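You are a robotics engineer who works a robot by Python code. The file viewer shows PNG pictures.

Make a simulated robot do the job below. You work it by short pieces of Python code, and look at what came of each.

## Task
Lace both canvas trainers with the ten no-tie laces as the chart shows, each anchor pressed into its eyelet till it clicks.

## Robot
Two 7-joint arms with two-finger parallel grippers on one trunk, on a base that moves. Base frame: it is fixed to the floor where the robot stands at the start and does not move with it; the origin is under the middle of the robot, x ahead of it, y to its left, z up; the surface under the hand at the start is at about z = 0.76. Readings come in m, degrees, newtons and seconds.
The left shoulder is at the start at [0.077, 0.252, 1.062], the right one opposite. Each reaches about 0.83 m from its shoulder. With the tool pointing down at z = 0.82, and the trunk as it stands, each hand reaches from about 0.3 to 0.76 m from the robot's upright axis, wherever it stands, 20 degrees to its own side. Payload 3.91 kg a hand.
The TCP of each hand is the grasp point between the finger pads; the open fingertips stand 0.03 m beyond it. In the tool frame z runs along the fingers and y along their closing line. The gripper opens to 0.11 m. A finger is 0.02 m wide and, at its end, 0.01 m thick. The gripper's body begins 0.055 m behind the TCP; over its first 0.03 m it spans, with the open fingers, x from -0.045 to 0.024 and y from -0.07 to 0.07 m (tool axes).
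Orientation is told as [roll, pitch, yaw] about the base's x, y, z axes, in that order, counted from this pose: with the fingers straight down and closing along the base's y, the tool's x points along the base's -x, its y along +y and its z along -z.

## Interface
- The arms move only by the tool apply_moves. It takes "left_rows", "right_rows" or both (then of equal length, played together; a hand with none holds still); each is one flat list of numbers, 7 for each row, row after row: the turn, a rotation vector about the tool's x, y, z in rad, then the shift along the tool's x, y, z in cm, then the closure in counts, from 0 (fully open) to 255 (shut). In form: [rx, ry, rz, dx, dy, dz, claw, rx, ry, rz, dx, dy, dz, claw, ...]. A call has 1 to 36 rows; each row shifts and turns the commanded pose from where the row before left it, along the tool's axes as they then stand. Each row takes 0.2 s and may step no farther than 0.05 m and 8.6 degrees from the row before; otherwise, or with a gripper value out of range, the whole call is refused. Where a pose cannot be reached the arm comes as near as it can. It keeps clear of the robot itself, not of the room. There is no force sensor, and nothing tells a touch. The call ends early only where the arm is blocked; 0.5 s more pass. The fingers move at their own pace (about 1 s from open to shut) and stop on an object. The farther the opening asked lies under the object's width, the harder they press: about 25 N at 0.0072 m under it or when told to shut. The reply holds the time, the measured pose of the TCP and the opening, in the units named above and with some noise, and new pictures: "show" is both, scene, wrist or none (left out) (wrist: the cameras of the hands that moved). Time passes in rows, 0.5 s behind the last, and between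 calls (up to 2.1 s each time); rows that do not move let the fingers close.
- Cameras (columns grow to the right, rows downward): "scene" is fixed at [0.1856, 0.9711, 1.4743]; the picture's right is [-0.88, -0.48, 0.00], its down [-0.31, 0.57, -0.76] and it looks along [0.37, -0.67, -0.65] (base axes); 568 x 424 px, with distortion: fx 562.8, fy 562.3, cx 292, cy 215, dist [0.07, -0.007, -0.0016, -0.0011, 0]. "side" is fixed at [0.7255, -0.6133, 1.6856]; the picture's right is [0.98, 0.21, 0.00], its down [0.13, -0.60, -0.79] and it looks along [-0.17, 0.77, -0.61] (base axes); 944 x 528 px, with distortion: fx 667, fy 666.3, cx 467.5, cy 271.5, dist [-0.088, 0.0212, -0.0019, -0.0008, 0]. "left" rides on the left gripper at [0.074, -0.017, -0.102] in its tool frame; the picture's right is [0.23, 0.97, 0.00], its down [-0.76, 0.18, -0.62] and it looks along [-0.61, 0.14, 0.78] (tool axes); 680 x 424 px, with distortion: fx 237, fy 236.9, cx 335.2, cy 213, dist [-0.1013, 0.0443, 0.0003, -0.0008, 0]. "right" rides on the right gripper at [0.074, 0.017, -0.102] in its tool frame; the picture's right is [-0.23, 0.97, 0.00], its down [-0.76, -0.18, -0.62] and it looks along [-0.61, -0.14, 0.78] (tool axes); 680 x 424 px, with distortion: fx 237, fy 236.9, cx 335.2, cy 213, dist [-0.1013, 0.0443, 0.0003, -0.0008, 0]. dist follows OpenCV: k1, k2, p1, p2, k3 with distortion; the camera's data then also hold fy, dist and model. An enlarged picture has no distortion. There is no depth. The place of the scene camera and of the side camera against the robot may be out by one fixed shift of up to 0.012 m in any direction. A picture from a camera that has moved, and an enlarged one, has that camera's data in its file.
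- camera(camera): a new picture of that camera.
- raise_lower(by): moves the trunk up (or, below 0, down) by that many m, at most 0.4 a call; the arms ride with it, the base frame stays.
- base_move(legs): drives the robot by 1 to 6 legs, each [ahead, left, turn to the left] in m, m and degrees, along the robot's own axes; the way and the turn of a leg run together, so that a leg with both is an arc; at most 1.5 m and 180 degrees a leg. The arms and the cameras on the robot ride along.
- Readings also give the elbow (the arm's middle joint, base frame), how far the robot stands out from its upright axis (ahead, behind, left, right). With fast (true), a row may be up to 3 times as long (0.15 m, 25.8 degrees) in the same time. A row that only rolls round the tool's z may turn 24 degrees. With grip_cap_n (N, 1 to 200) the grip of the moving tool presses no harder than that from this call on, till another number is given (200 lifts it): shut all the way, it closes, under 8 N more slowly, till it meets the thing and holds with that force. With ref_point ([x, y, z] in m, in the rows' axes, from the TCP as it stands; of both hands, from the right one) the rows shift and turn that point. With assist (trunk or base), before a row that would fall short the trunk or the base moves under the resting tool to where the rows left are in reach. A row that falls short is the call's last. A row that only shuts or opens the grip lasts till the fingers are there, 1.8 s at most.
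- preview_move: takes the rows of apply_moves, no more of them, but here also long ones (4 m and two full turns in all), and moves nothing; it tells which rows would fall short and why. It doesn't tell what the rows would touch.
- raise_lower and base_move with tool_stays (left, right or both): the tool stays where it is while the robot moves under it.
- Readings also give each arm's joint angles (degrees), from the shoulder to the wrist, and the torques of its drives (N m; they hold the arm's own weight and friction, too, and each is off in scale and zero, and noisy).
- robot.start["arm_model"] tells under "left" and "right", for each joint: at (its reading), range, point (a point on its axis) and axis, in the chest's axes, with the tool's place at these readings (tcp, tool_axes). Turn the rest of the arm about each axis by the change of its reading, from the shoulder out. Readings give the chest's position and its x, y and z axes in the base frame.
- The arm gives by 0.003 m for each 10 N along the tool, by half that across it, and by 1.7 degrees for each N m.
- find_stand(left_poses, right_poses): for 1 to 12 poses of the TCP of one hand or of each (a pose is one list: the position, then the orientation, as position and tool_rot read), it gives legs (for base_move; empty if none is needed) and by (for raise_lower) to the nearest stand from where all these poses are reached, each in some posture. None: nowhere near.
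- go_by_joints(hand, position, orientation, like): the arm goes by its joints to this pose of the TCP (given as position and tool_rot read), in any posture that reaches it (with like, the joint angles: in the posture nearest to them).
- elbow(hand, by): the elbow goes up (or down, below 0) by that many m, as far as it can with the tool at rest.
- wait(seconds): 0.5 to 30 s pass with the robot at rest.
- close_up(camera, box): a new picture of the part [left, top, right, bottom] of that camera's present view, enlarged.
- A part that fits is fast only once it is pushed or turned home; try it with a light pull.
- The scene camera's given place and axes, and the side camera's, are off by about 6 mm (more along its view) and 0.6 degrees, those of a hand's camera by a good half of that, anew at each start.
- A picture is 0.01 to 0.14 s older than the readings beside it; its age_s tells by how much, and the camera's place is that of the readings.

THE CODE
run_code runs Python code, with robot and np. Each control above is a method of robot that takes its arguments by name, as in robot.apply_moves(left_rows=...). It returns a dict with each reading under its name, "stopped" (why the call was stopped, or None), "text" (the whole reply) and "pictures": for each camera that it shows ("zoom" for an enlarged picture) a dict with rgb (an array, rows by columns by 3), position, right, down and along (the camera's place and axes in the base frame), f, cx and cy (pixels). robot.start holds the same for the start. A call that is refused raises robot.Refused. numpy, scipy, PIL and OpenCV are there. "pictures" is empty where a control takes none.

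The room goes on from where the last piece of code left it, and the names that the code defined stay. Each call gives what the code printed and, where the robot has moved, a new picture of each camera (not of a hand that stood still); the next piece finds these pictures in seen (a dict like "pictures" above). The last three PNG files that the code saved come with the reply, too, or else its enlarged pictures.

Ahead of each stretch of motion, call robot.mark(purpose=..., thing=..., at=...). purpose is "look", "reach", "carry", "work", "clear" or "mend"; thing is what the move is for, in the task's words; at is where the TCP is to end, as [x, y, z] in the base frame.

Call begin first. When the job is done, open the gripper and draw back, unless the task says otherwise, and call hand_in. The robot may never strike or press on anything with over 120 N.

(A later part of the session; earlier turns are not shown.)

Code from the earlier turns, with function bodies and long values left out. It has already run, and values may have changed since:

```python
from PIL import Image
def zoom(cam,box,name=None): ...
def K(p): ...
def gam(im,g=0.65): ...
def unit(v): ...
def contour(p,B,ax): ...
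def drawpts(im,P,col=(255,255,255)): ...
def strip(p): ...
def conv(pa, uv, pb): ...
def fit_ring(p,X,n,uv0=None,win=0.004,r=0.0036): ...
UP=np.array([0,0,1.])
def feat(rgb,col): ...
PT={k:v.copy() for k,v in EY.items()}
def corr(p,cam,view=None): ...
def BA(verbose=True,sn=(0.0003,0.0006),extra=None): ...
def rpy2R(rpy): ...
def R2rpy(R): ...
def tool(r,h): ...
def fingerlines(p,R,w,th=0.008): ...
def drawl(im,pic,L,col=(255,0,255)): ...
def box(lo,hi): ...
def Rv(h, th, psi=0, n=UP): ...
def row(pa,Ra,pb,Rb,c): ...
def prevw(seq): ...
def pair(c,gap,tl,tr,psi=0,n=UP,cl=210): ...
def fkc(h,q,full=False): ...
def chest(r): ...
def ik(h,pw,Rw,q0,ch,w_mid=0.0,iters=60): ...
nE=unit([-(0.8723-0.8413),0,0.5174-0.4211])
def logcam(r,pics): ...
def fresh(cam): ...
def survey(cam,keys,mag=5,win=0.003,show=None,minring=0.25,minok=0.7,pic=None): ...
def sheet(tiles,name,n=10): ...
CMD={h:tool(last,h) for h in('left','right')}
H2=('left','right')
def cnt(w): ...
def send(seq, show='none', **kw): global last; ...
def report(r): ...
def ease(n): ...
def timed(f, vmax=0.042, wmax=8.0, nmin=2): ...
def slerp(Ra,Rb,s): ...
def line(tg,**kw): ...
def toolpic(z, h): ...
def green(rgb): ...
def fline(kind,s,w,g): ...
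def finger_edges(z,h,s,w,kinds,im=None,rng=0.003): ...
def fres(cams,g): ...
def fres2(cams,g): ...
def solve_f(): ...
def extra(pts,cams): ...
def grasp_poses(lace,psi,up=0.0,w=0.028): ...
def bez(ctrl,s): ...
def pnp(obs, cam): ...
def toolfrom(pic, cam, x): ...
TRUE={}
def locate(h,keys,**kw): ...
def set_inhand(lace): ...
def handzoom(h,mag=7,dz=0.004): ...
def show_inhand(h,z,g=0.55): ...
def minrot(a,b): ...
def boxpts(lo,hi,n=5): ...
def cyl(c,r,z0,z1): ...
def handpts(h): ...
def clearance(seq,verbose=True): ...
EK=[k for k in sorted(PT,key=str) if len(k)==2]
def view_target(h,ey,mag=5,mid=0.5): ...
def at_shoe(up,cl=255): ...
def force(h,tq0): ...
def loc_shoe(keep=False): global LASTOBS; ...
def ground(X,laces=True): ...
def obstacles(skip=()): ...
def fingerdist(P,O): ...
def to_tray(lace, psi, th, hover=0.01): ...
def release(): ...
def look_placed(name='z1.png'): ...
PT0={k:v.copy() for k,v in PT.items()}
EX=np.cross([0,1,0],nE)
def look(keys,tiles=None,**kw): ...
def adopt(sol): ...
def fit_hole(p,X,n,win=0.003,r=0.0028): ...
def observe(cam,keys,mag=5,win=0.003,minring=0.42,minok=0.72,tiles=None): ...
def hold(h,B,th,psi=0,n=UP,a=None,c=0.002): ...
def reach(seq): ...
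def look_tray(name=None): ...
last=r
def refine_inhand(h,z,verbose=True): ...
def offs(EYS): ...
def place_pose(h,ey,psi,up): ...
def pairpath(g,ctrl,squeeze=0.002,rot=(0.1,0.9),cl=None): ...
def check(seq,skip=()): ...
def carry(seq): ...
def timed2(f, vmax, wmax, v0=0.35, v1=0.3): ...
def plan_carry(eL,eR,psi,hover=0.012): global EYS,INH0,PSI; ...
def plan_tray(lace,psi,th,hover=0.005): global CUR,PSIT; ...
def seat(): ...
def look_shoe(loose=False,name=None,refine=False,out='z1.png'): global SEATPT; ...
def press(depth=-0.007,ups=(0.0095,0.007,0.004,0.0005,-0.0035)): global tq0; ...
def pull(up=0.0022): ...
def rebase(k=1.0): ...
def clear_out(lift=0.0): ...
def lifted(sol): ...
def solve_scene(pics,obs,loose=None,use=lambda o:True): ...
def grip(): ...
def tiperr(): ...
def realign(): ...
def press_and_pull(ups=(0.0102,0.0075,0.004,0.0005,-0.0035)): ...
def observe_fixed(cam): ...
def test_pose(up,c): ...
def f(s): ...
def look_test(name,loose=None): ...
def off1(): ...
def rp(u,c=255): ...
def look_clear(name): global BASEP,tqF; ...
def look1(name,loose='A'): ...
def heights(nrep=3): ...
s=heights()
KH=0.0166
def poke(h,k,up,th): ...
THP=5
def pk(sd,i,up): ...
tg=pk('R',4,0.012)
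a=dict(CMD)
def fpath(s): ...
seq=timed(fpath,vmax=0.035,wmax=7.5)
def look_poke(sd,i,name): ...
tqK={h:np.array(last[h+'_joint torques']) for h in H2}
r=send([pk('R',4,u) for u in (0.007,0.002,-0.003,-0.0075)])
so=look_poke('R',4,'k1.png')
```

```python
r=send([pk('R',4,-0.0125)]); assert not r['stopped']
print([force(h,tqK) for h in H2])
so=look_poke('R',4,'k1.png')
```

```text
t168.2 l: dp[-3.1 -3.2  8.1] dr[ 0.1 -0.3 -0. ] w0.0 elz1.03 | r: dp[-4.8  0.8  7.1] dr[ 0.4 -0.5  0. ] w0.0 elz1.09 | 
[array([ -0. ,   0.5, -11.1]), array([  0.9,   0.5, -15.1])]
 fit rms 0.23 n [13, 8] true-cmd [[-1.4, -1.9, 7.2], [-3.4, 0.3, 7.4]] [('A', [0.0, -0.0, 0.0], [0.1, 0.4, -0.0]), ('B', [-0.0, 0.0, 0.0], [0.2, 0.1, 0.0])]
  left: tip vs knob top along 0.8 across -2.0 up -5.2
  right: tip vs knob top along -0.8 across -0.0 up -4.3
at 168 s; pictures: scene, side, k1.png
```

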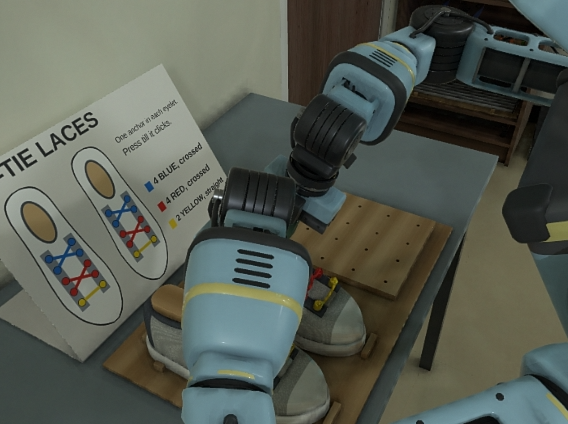

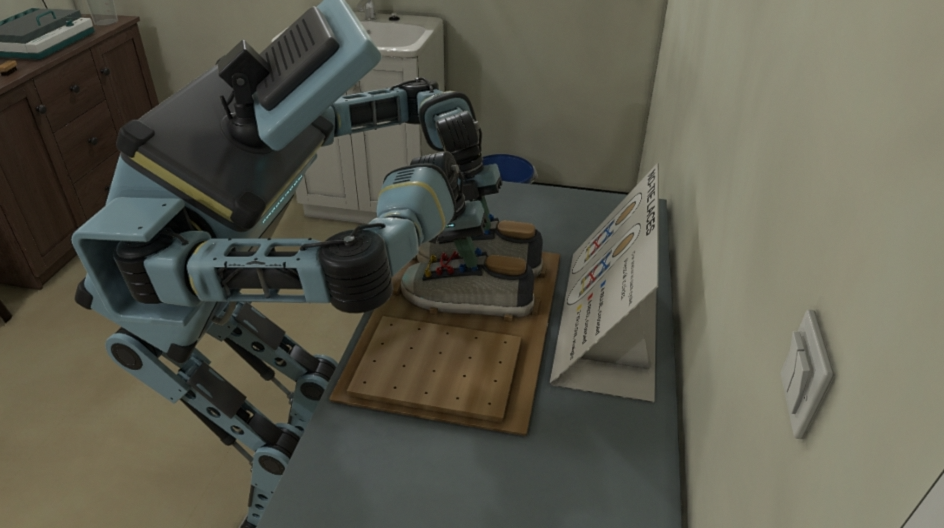

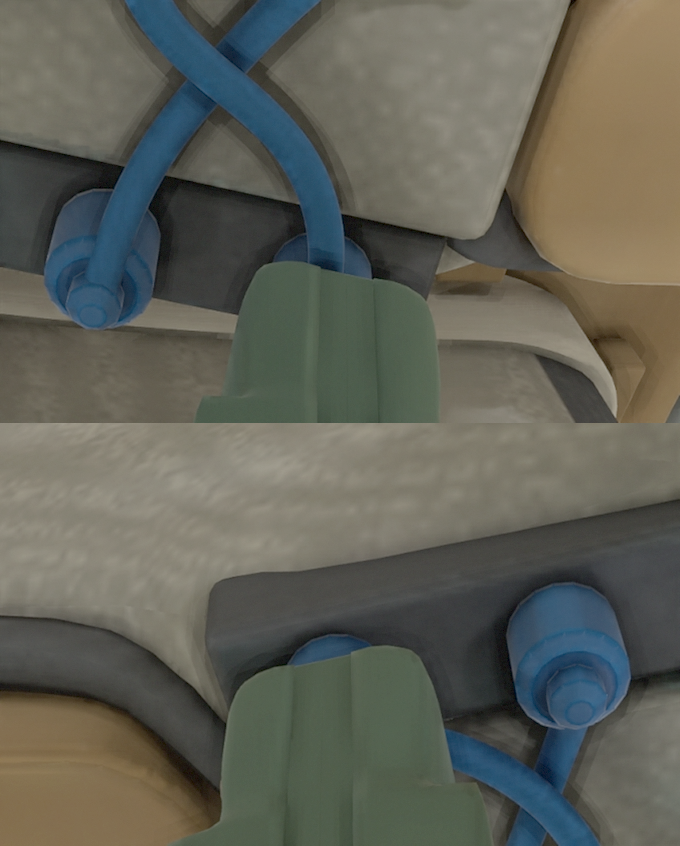

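```python
def mixp(a,b,s): return {h:(a[h][0]*(1-s)+b[h][0]*s,a[h][1],255) for h in H2}
def hop(k0,k1,skip_to=False,skip_from=False,high=0.007):
    def P(k,u,skip):
        q=pk(*k,u)
        if skip: q['right']=pk(*k,max(u,0.006))['right']
        return q
    seq=[P(k0,-0.005,skip_from)]
    seq+=[mixp(P(k0,u,skip_from),P(k1,u,skip_to),s) for u,s in ((0.004,0.08),(high,0.62))]
    seq+=[P(k1,u,skip_to) for u in (0.004,-0.002,-0.008,-0.013,-0.013)]
    return seq
seq=hop(('R',4),('R',3),skip_to=True)+hop(('R',3),('R',2),skip_from=True)+hop(('R',2),('R',1))+hop(('R',1),('R',0))[:-1]
clearance(seq); tx=send(seq,preview=True)['text']; print(len(seq),tx); assert tx.startswith('every row')
robot.mark(purpose='work',thing='anchors: last press home',at=[float(v) for v in pk('R',0,-0.004)['left'][0]])
r=send(seq); assert not r['stopped']
print([force(h,tqK) for h in H2])
so=look_poke('R',0,'k1.png')
```

```text
hands 55.0 cams [127. 162.] fingers [11. 20. 23. 20. 14.  7.  2.  2. 11. 20. 23. 20. 14.  7.  2.  2. 10. 20. 23. 20. 14.  7.  2.  2. 10. 20. 23. 20. 13.  7.  2.]
31 every row is in reach
t174.8 l: dp[-0.8 -0.9  8.1] dr[ 0.3 -0.3 -0. ] w0.0 elz1.03 | r: dp[-3.6  1.3  9.1] dr[ 0.3 -0.7  0. ] w0.0 elz1.08 | 
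[array([ -0.4,  -3.9, -24.4]), array([ -3.1,   1.3, -16.1])]
 fit rms 0.21 n [11, 7] true-cmd [[-0.7, -1.5, 8.4], [-3.6, 1.1, 7.5]] [('A', [0.0, -0.0, 0.0], [-0.2, 0.1, -0.0]), ('B', [0.0, 0.0, -0.2], [-0.7, 0.6, -0.0])]
  left: tip vs knob top along 2.9 across -2.3 up -5.0
  right: tip vs knob top along -0.6 across 1.2 up -4.8
at 175 s; pictures: scene, right, left, side, k1.png
```

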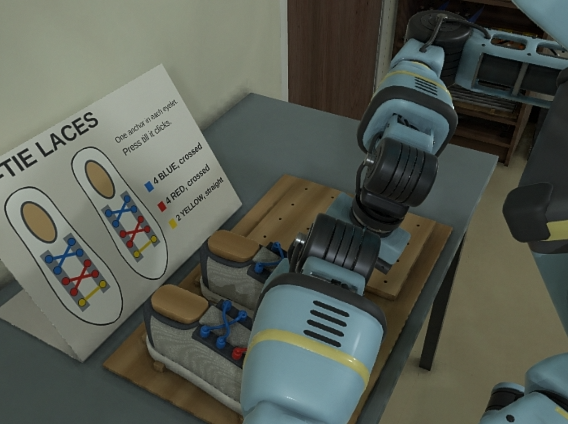

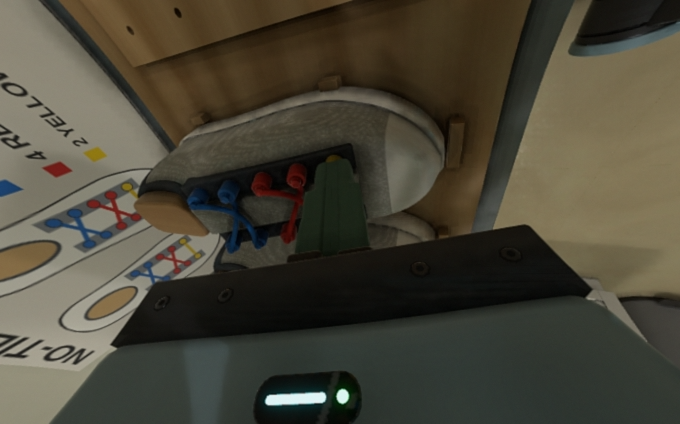

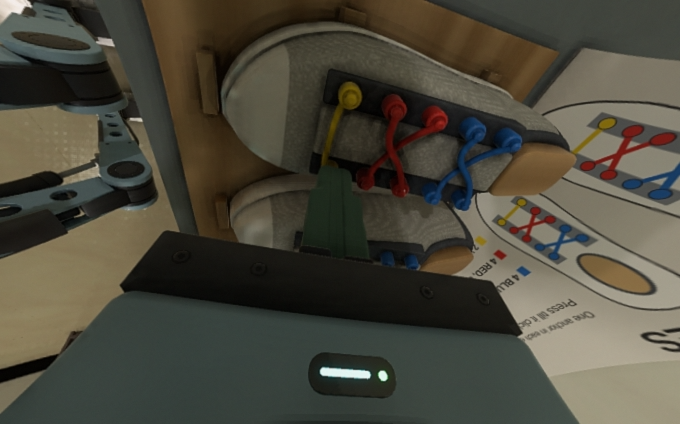

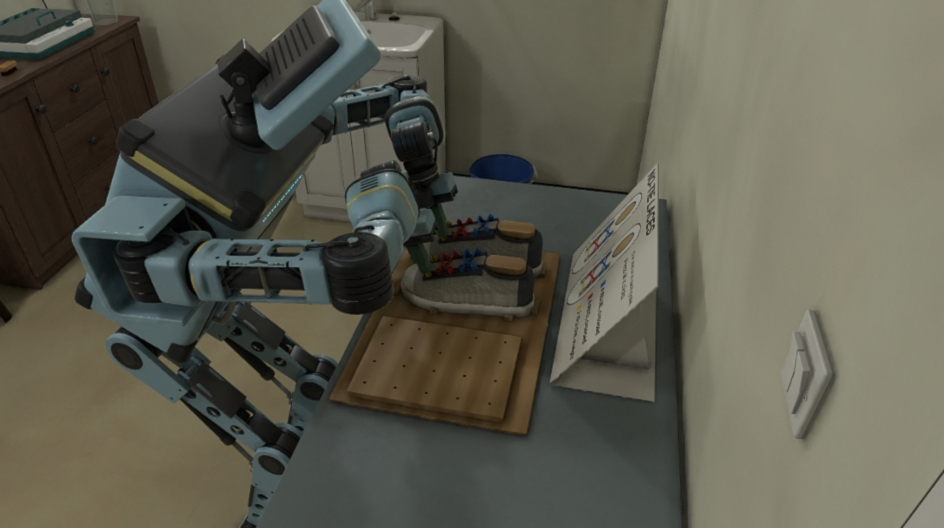

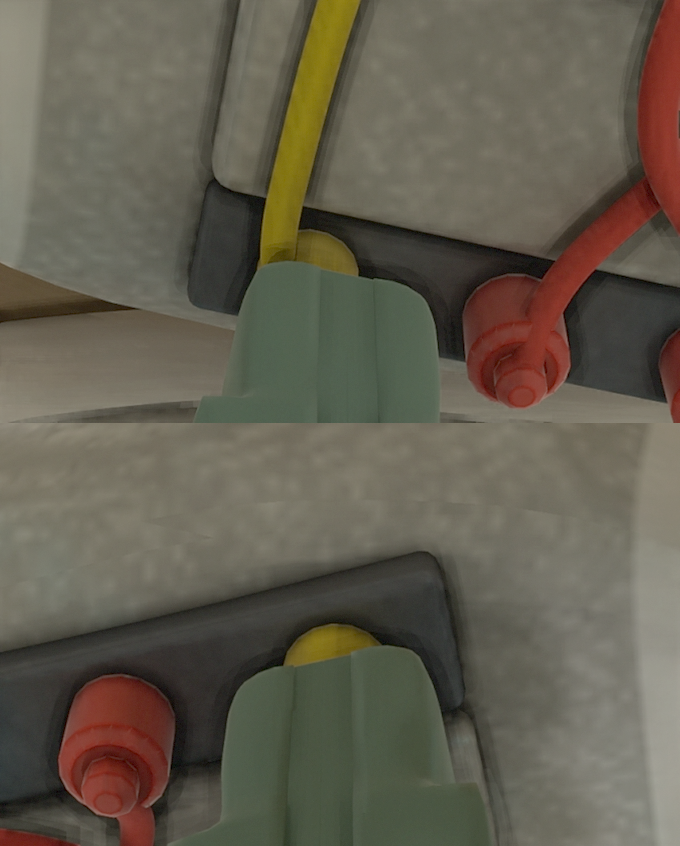

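```python
CMD['left']=(CMD['left'][0]+EX*0.0012+np.array([0,-0.0018,0]),CMD['left'][1])
a,b=('R',0),('L',0)
seq=[pk(*a,-0.005)]+[mixp(pk(*a,u),pk(*b,u),s) for u,s in ((0.005,0.04),(0.011,0.38),(0.011,0.82))]+[pk(*b,u) for u in (0.005,-0.002,-0.008,-0.013,-0.013)]
seq+=hop(('L',0),('L',1))+hop(('L',1),('L',2))[:-1]
clearance(seq); tx=send(seq,preview=True)['text']; print(len(seq),tx); assert tx.startswith('every row')
robot.mark(purpose='work',thing='anchors: last press home',at=[float(v) for v in pk('L',2,-0.004)['left'][0]])
r=send(seq); assert not r['stopped']
print([force(h,tqK) for h in H2])
so=look_poke('L',2,'k1.png')
```

```text
hands 55.0 cams [135. 128.] fingers [10. 21. 27. 27. 21. 14.  7.  2.  2. 10. 20. 23. 20. 14.  7.  2.  2. 10. 20. 23. 20. 14.  7.  2.]
24 every row is in reach
t179.8 l: dp[-3.4 -2.1  8.4] dr[ 0.2 -0.3 -0.1] w0.0 elz1.03 | r: dp[-5.1  2.3  8.3] dr[ 0.4 -0.5 -0.1] w0.0 elz1.09 | 
[array([  1.9,  -2.2, -22.9]), array([  0.6,   1.1, -16.9])]
 fit rms 0.17 n [7, 11] true-cmd [[-2.0, -1.6, 8.1], [-3.6, 1.9, 7.4]] [('A', [0.0, -0.0, 0.1], [0.4, 0.7, -0.0]), ('B', [0.0, -0.0, -0.1], [0.8, 0.4, -0.0])]
  left: tip vs knob top along -0.1 across -1.9 up -4.4
  right: tip vs knob top along -1.3 across 1.3 up -4.7
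at 180 s; pictures: scene, right, left, side, k1.png
```

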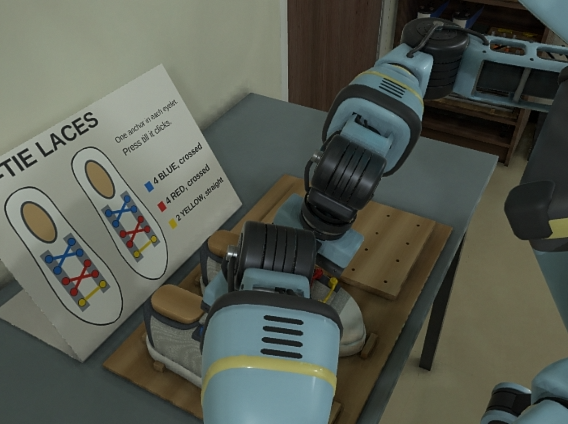

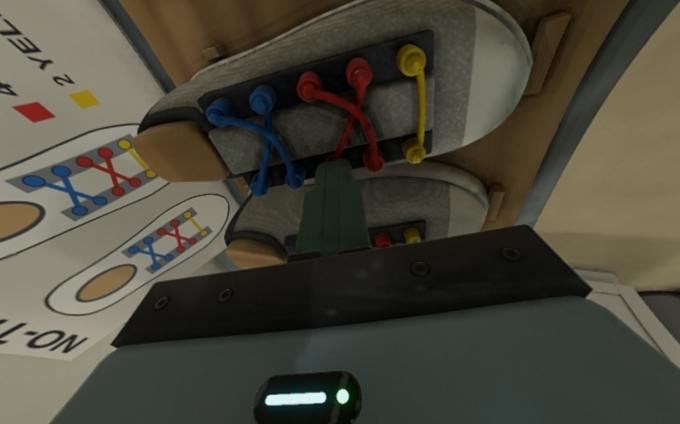

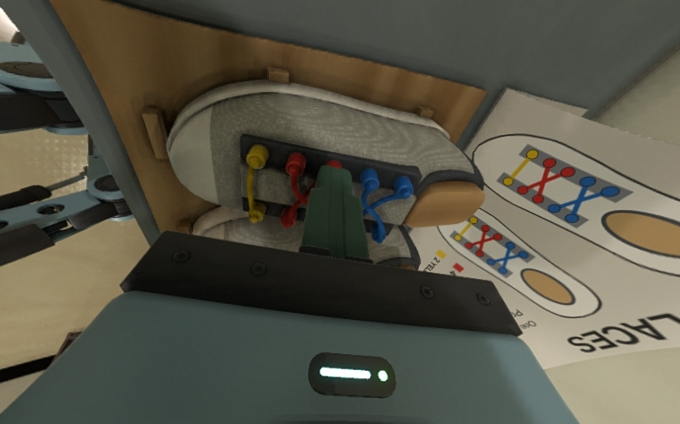

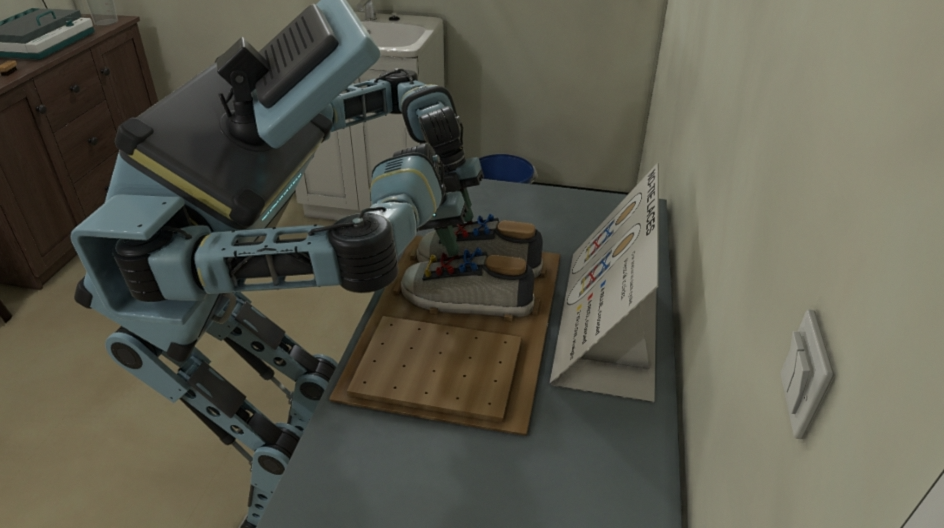

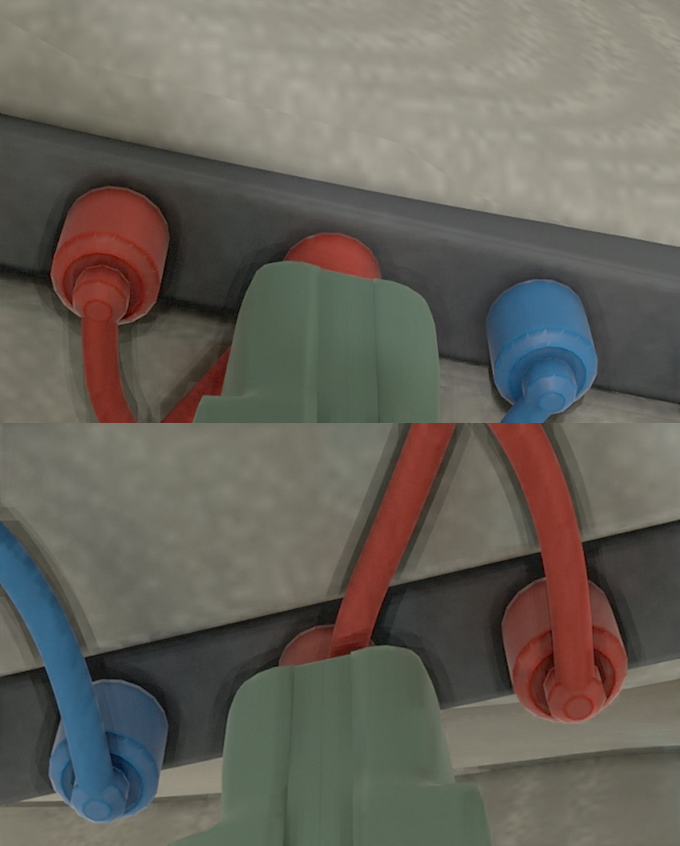

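```python
seq=hop(('L',2),('L',3))+hop(('L',3),('L',4))[:-1]
tx=send(seq,preview=True)['text']; assert tx.startswith('every row'),tx
robot.mark(purpose='work',thing='anchors: last press home',at=[float(v) for v in pk('L',4,-0.004)['left'][0]])
r=send(seq); assert not r['stopped']
print([force(h,tqK) for h in H2])
so=look_poke('L',4,'k1.png')
a=pk('L',4,0.006)
park={'left':(np.array([0.42,0.685,1.0]),Rv('left',20,0,unit(nE+UP))),'right':(np.array([0.42,0.345,1.0]),Rv('right',20,0,unit(nE+UP)))}
def fp(s):
    return {h:(bez([a[h][0],a[h][0]+nE*0.07,park[h][0]],s),slerp(a[h][1],park[h][1],s),255*(1-np.clip((s-0.2)/0.6,0,1))) for h in H2}
seq=[pk('L',4,-0.004),a]+timed2(fp,0.035,6,v0=0.45,v1=0.3)
clearance(seq); tx=send(seq,preview=True)['text']; print(len(seq),tx); assert tx.startswith('every row')
robot.mark(purpose='clear',thing='laced trainers',at=[float(v) for v in park['left'][0]])
r=send(seq); assert not r['stopped']
```

```text
t183.2 l: dp[-1.6 -0.4  8.6] dr[ 0.  -0.4 -0. ] w0.0 elz1.04 | r: dp[-4.1  1.8  7. ] dr[ 0.4 -0.5  0.1] w0.0 elz1.09 | 
[array([  0.1,  -1.1, -15.9]), array([  0.3,  -1.3, -14. ])]
 fit rms 0.12 n [8, 13] true-cmd [[-1.4, -0.2, 8.9], [-3.8, 2.5, 8.1]] [('A', [-0.0, 0.0, 0.2], [0.0, 0.6, 0.0]), ('B', [-0.0, 0.0, -0.0], [0.1, 0.4, -0.0])]
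  left: tip vs knob top along 1.5 across -0.5 up -4.0
  right: tip vs knob top along -0.8 across 1.9 up -4.1
hands 54.0 cams [217. 138.] fingers [ 12.  22.  36.  58.  81.  98. 113. 183. 185. 186.]
10 every row is in reach
t185.6 l: dp[ 0.7 -1.1 -0.8] dr[0.2 0.2 0.1] w109.3 elz1.07 | r: dp[-1.4  0.3  1.1] dr[ 0.1  0.1 -0.2] w109.4 elz1.10 |
at 186 s; pictures: scene, right, left, side, k1.png
```

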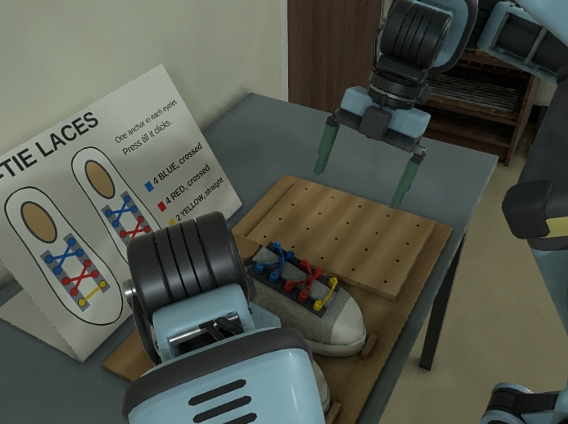

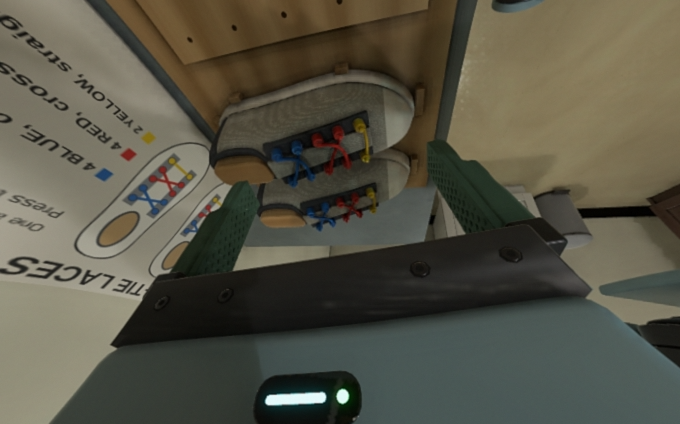

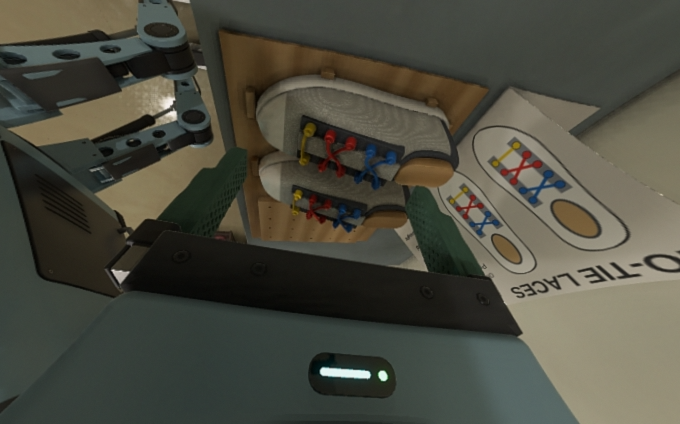

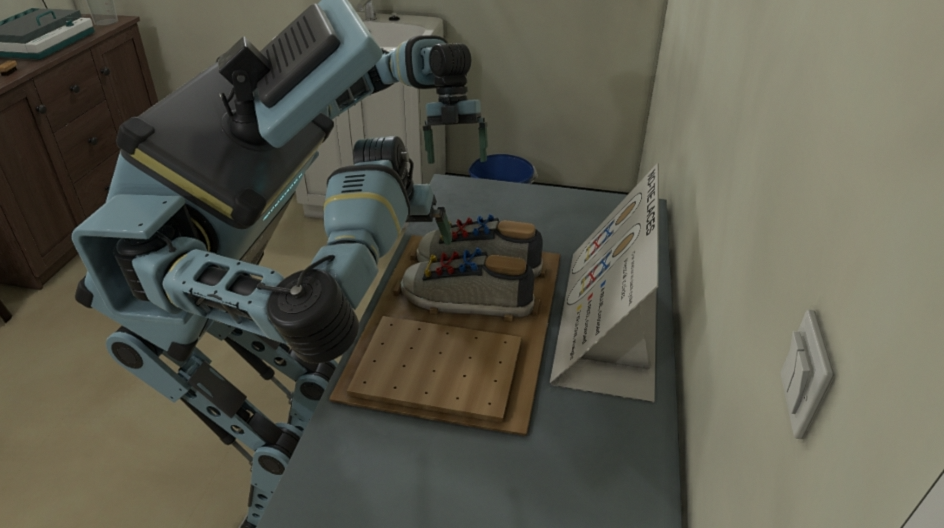

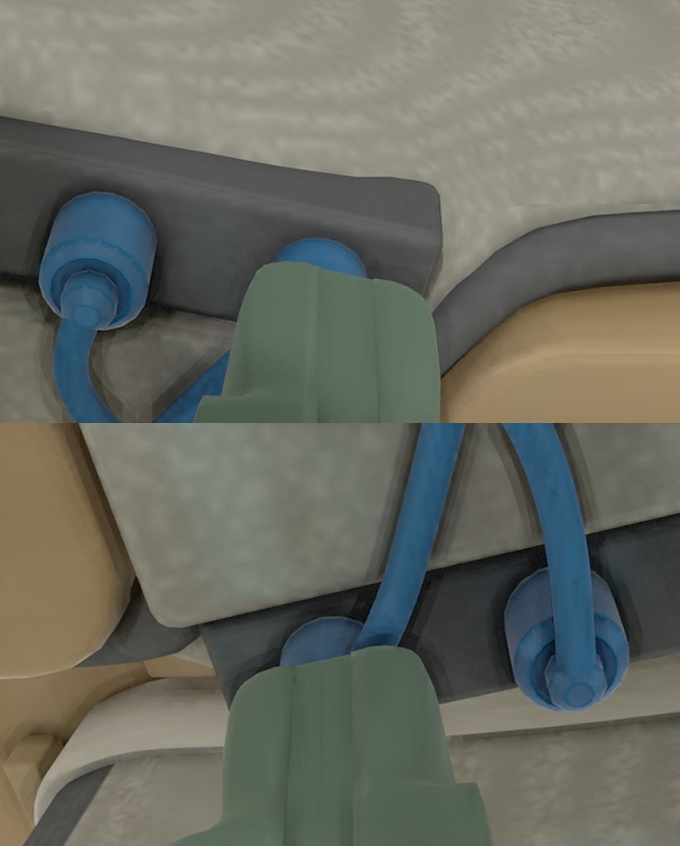

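```python
s=heights(2)
Image.fromarray(gam(zoom('right',[250,95,410,240])['rgb'],0.6)).save('fR.png')
Image.fromarray(gam(zoom('left',[270,105,430,245])['rgb'],0.6)).save('fL.png')
Image.fromarray(gam(zoom('side',[390,200,560,330])['rgb'],0.7)).save('fS.png')
for sh in 'AB':
    print(sh,'moved since first survey (mm)',[((s['move'][sh](PT[k])-PT0[k])*1000).round(1).tolist() for k in ((sh+'R',0),(sh+'L',4))])
```

```text
fit rms 0.11 n [20, 20] true-cmd [[1.8, -2.3, -1.5], [-1.3, 0.1, 0.7]] [('A', [-0.0, 0.0, 0.1], [0.0, 0.5, -0.0]), ('B', [0.0, 0.0, -0.1], [0.3, 0.2, -0.0])]
 fit rms 0.11 n [20, 20] true-cmd [[1.8, -2.3, -1.5], [-1.3, 0.0, 0.7]] [('A', [-0.0, 0.0, 0.1], [0.0, 0.5, -0.0]), ('B', [0.0, 0.0, -0.1], [0.3, 0.2, -0.0])]
AL0 tri along +0.10 across -0.01 up +0.00 |  l:up-if-centred -0.01 along +0.19  r:up-if-centred +0.01 along +0.01
AL1 tri along +0.00 across +0.25 up +0.06 |  l:up-if-centred -0.12 along +0.02  r:up-if-centred +0.30 along -0.01
AL2 tri along -0.09 across -0.06 up -0.14 |  l:up-if-centred -0.10 along -0.09  r:up-if-centred -0.20 along -0.09
AL3 tri along -0.04 across -0.07 up -0.03 |  l:up-if-centred +0.03 along -0.02  r:up-if-centred -0.10 along -0.07
AL4 tri along -0.20 across -0.23 up -0.10 |  l:up-if-centred +0.08 along -0.19  r:up-if-centred -0.34 along -0.18
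AR0 tri along +0.09 across -0.15 up -0.02 |  l:up-if-centred +0.08 along +0.09  r:up-if-centred -0.21 along +0.08
AR1 tri along +0.14 across +0.13 up -0.00 |  l:up-if-centred -0.08 along +0.11  r:up-if-centred +0.16 along +0.18
AR2 tri along -0.06 across +0.16 up -0.10 |  l:up-if-centred -0.19 along -0.07  r:up-if-centred +0.10 along -0.05
AR3 tri along +0.15 across +0.09 up -0.11 |  l:up-if-centred -0.17 along +0.13  r:up-if-centred -0.00 along +0.16
AR4 tri along -0.15 across -0.00 up +0.13 |  l:up-if-centred +0.13 along -0.14  r:up-if-centred +0.12 along -0.16
BL0 tri along +0.08 across +0.20 up +0.09 |  l:up-if-centred -0.15 along +0.02  r:up-if-centred +0.21 along +0.12
BL1 tri along +0.07 across -0.04 up +0.03 |  l:up-if-centred +0.10 along -0.02  r:up-if-centred -0.00 along +0.15
BL2 tri along -0.06 across +0.03 up +0.00 |  l:up-if-centred -0.04 along -0.10  r:up-if-centred +0.02 along -0.01
BL3 tri along +0.07 across +0.08 up +0.07 |  l:up-if-centred -0.04 along +0.02  r:up-if-centred +0.13 along +0.14
BL4 tri along -0.17 across +0.07 up -0.01 |  l:up-if-centred -0.11 along -0.18  r:up-if-centred +0.05 along -0.15
BR0 tri along +0.09 across +0.06 up +0.00 |  l:up-if-centred -0.04 along +0.03  r:up-if-centred +0.03 along +0.15
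BR1 tri along +0.09 across +0.07 up -0.12 |  l:up-if-centred -0.18 along +0.02  r:up-if-centred -0.07 along +0.16
BR2 tri along -0.12 across -0.14 up -0.12 |  l:up-if-centred +0.01 along -0.08  r:up-if-centred -0.22 along -0.17
BR3 tri along +0.05 across -0.18 up -0.17 |  l:up-if-centred +0.01 along +0.07  r:up-if-centred -0.30 along +0.03
BR4 tri along -0.12 across -0.12 up -0.02 |  l:up-if-centred +0.11 along -0.11  r:up-if-centred -0.11 along -0.13
A moved since first survey (mm) [[1.6, -2.9, -0.1], [0.9, -1.6, -0.1]]
B moved since first survey (mm) [[2.3, 1.4, 0.0], [2.2, 1.6, 0.0]]
at 186 s; pictures: fR.png, fL.png, fS.png
```

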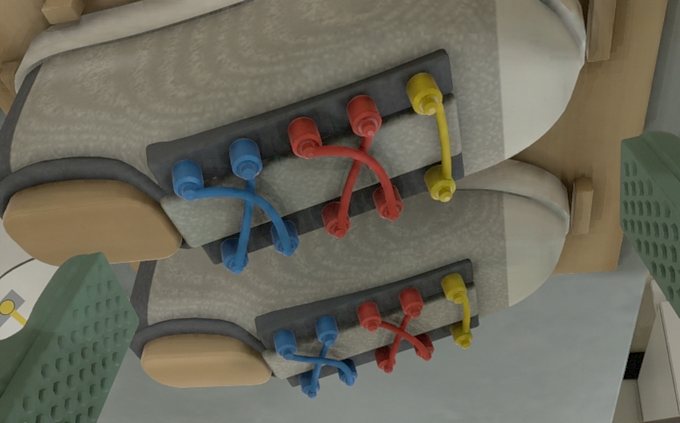

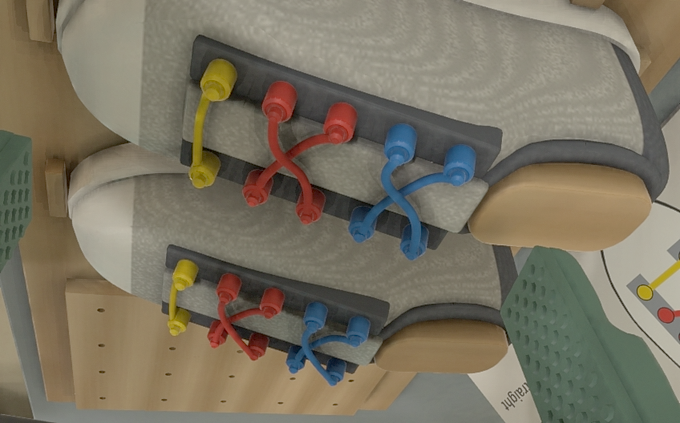

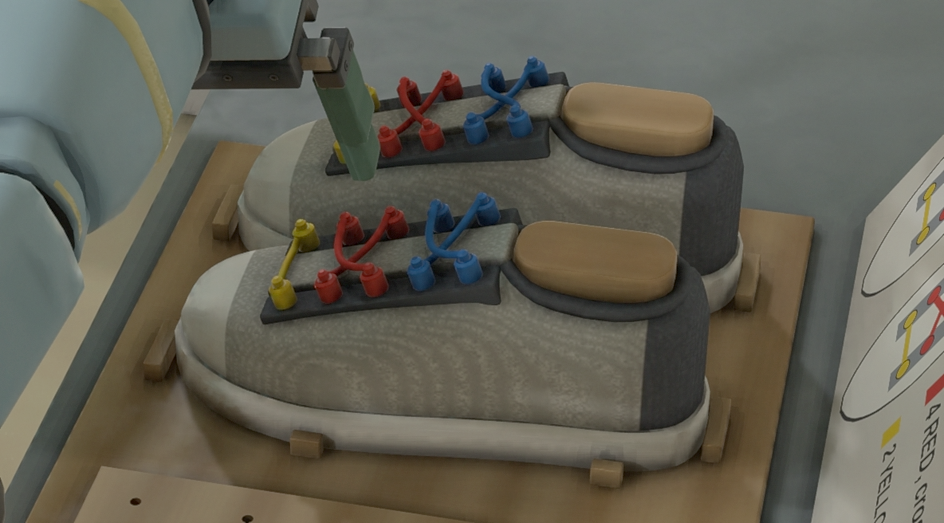

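Request:
hand_in()

```text
Handed in.
```

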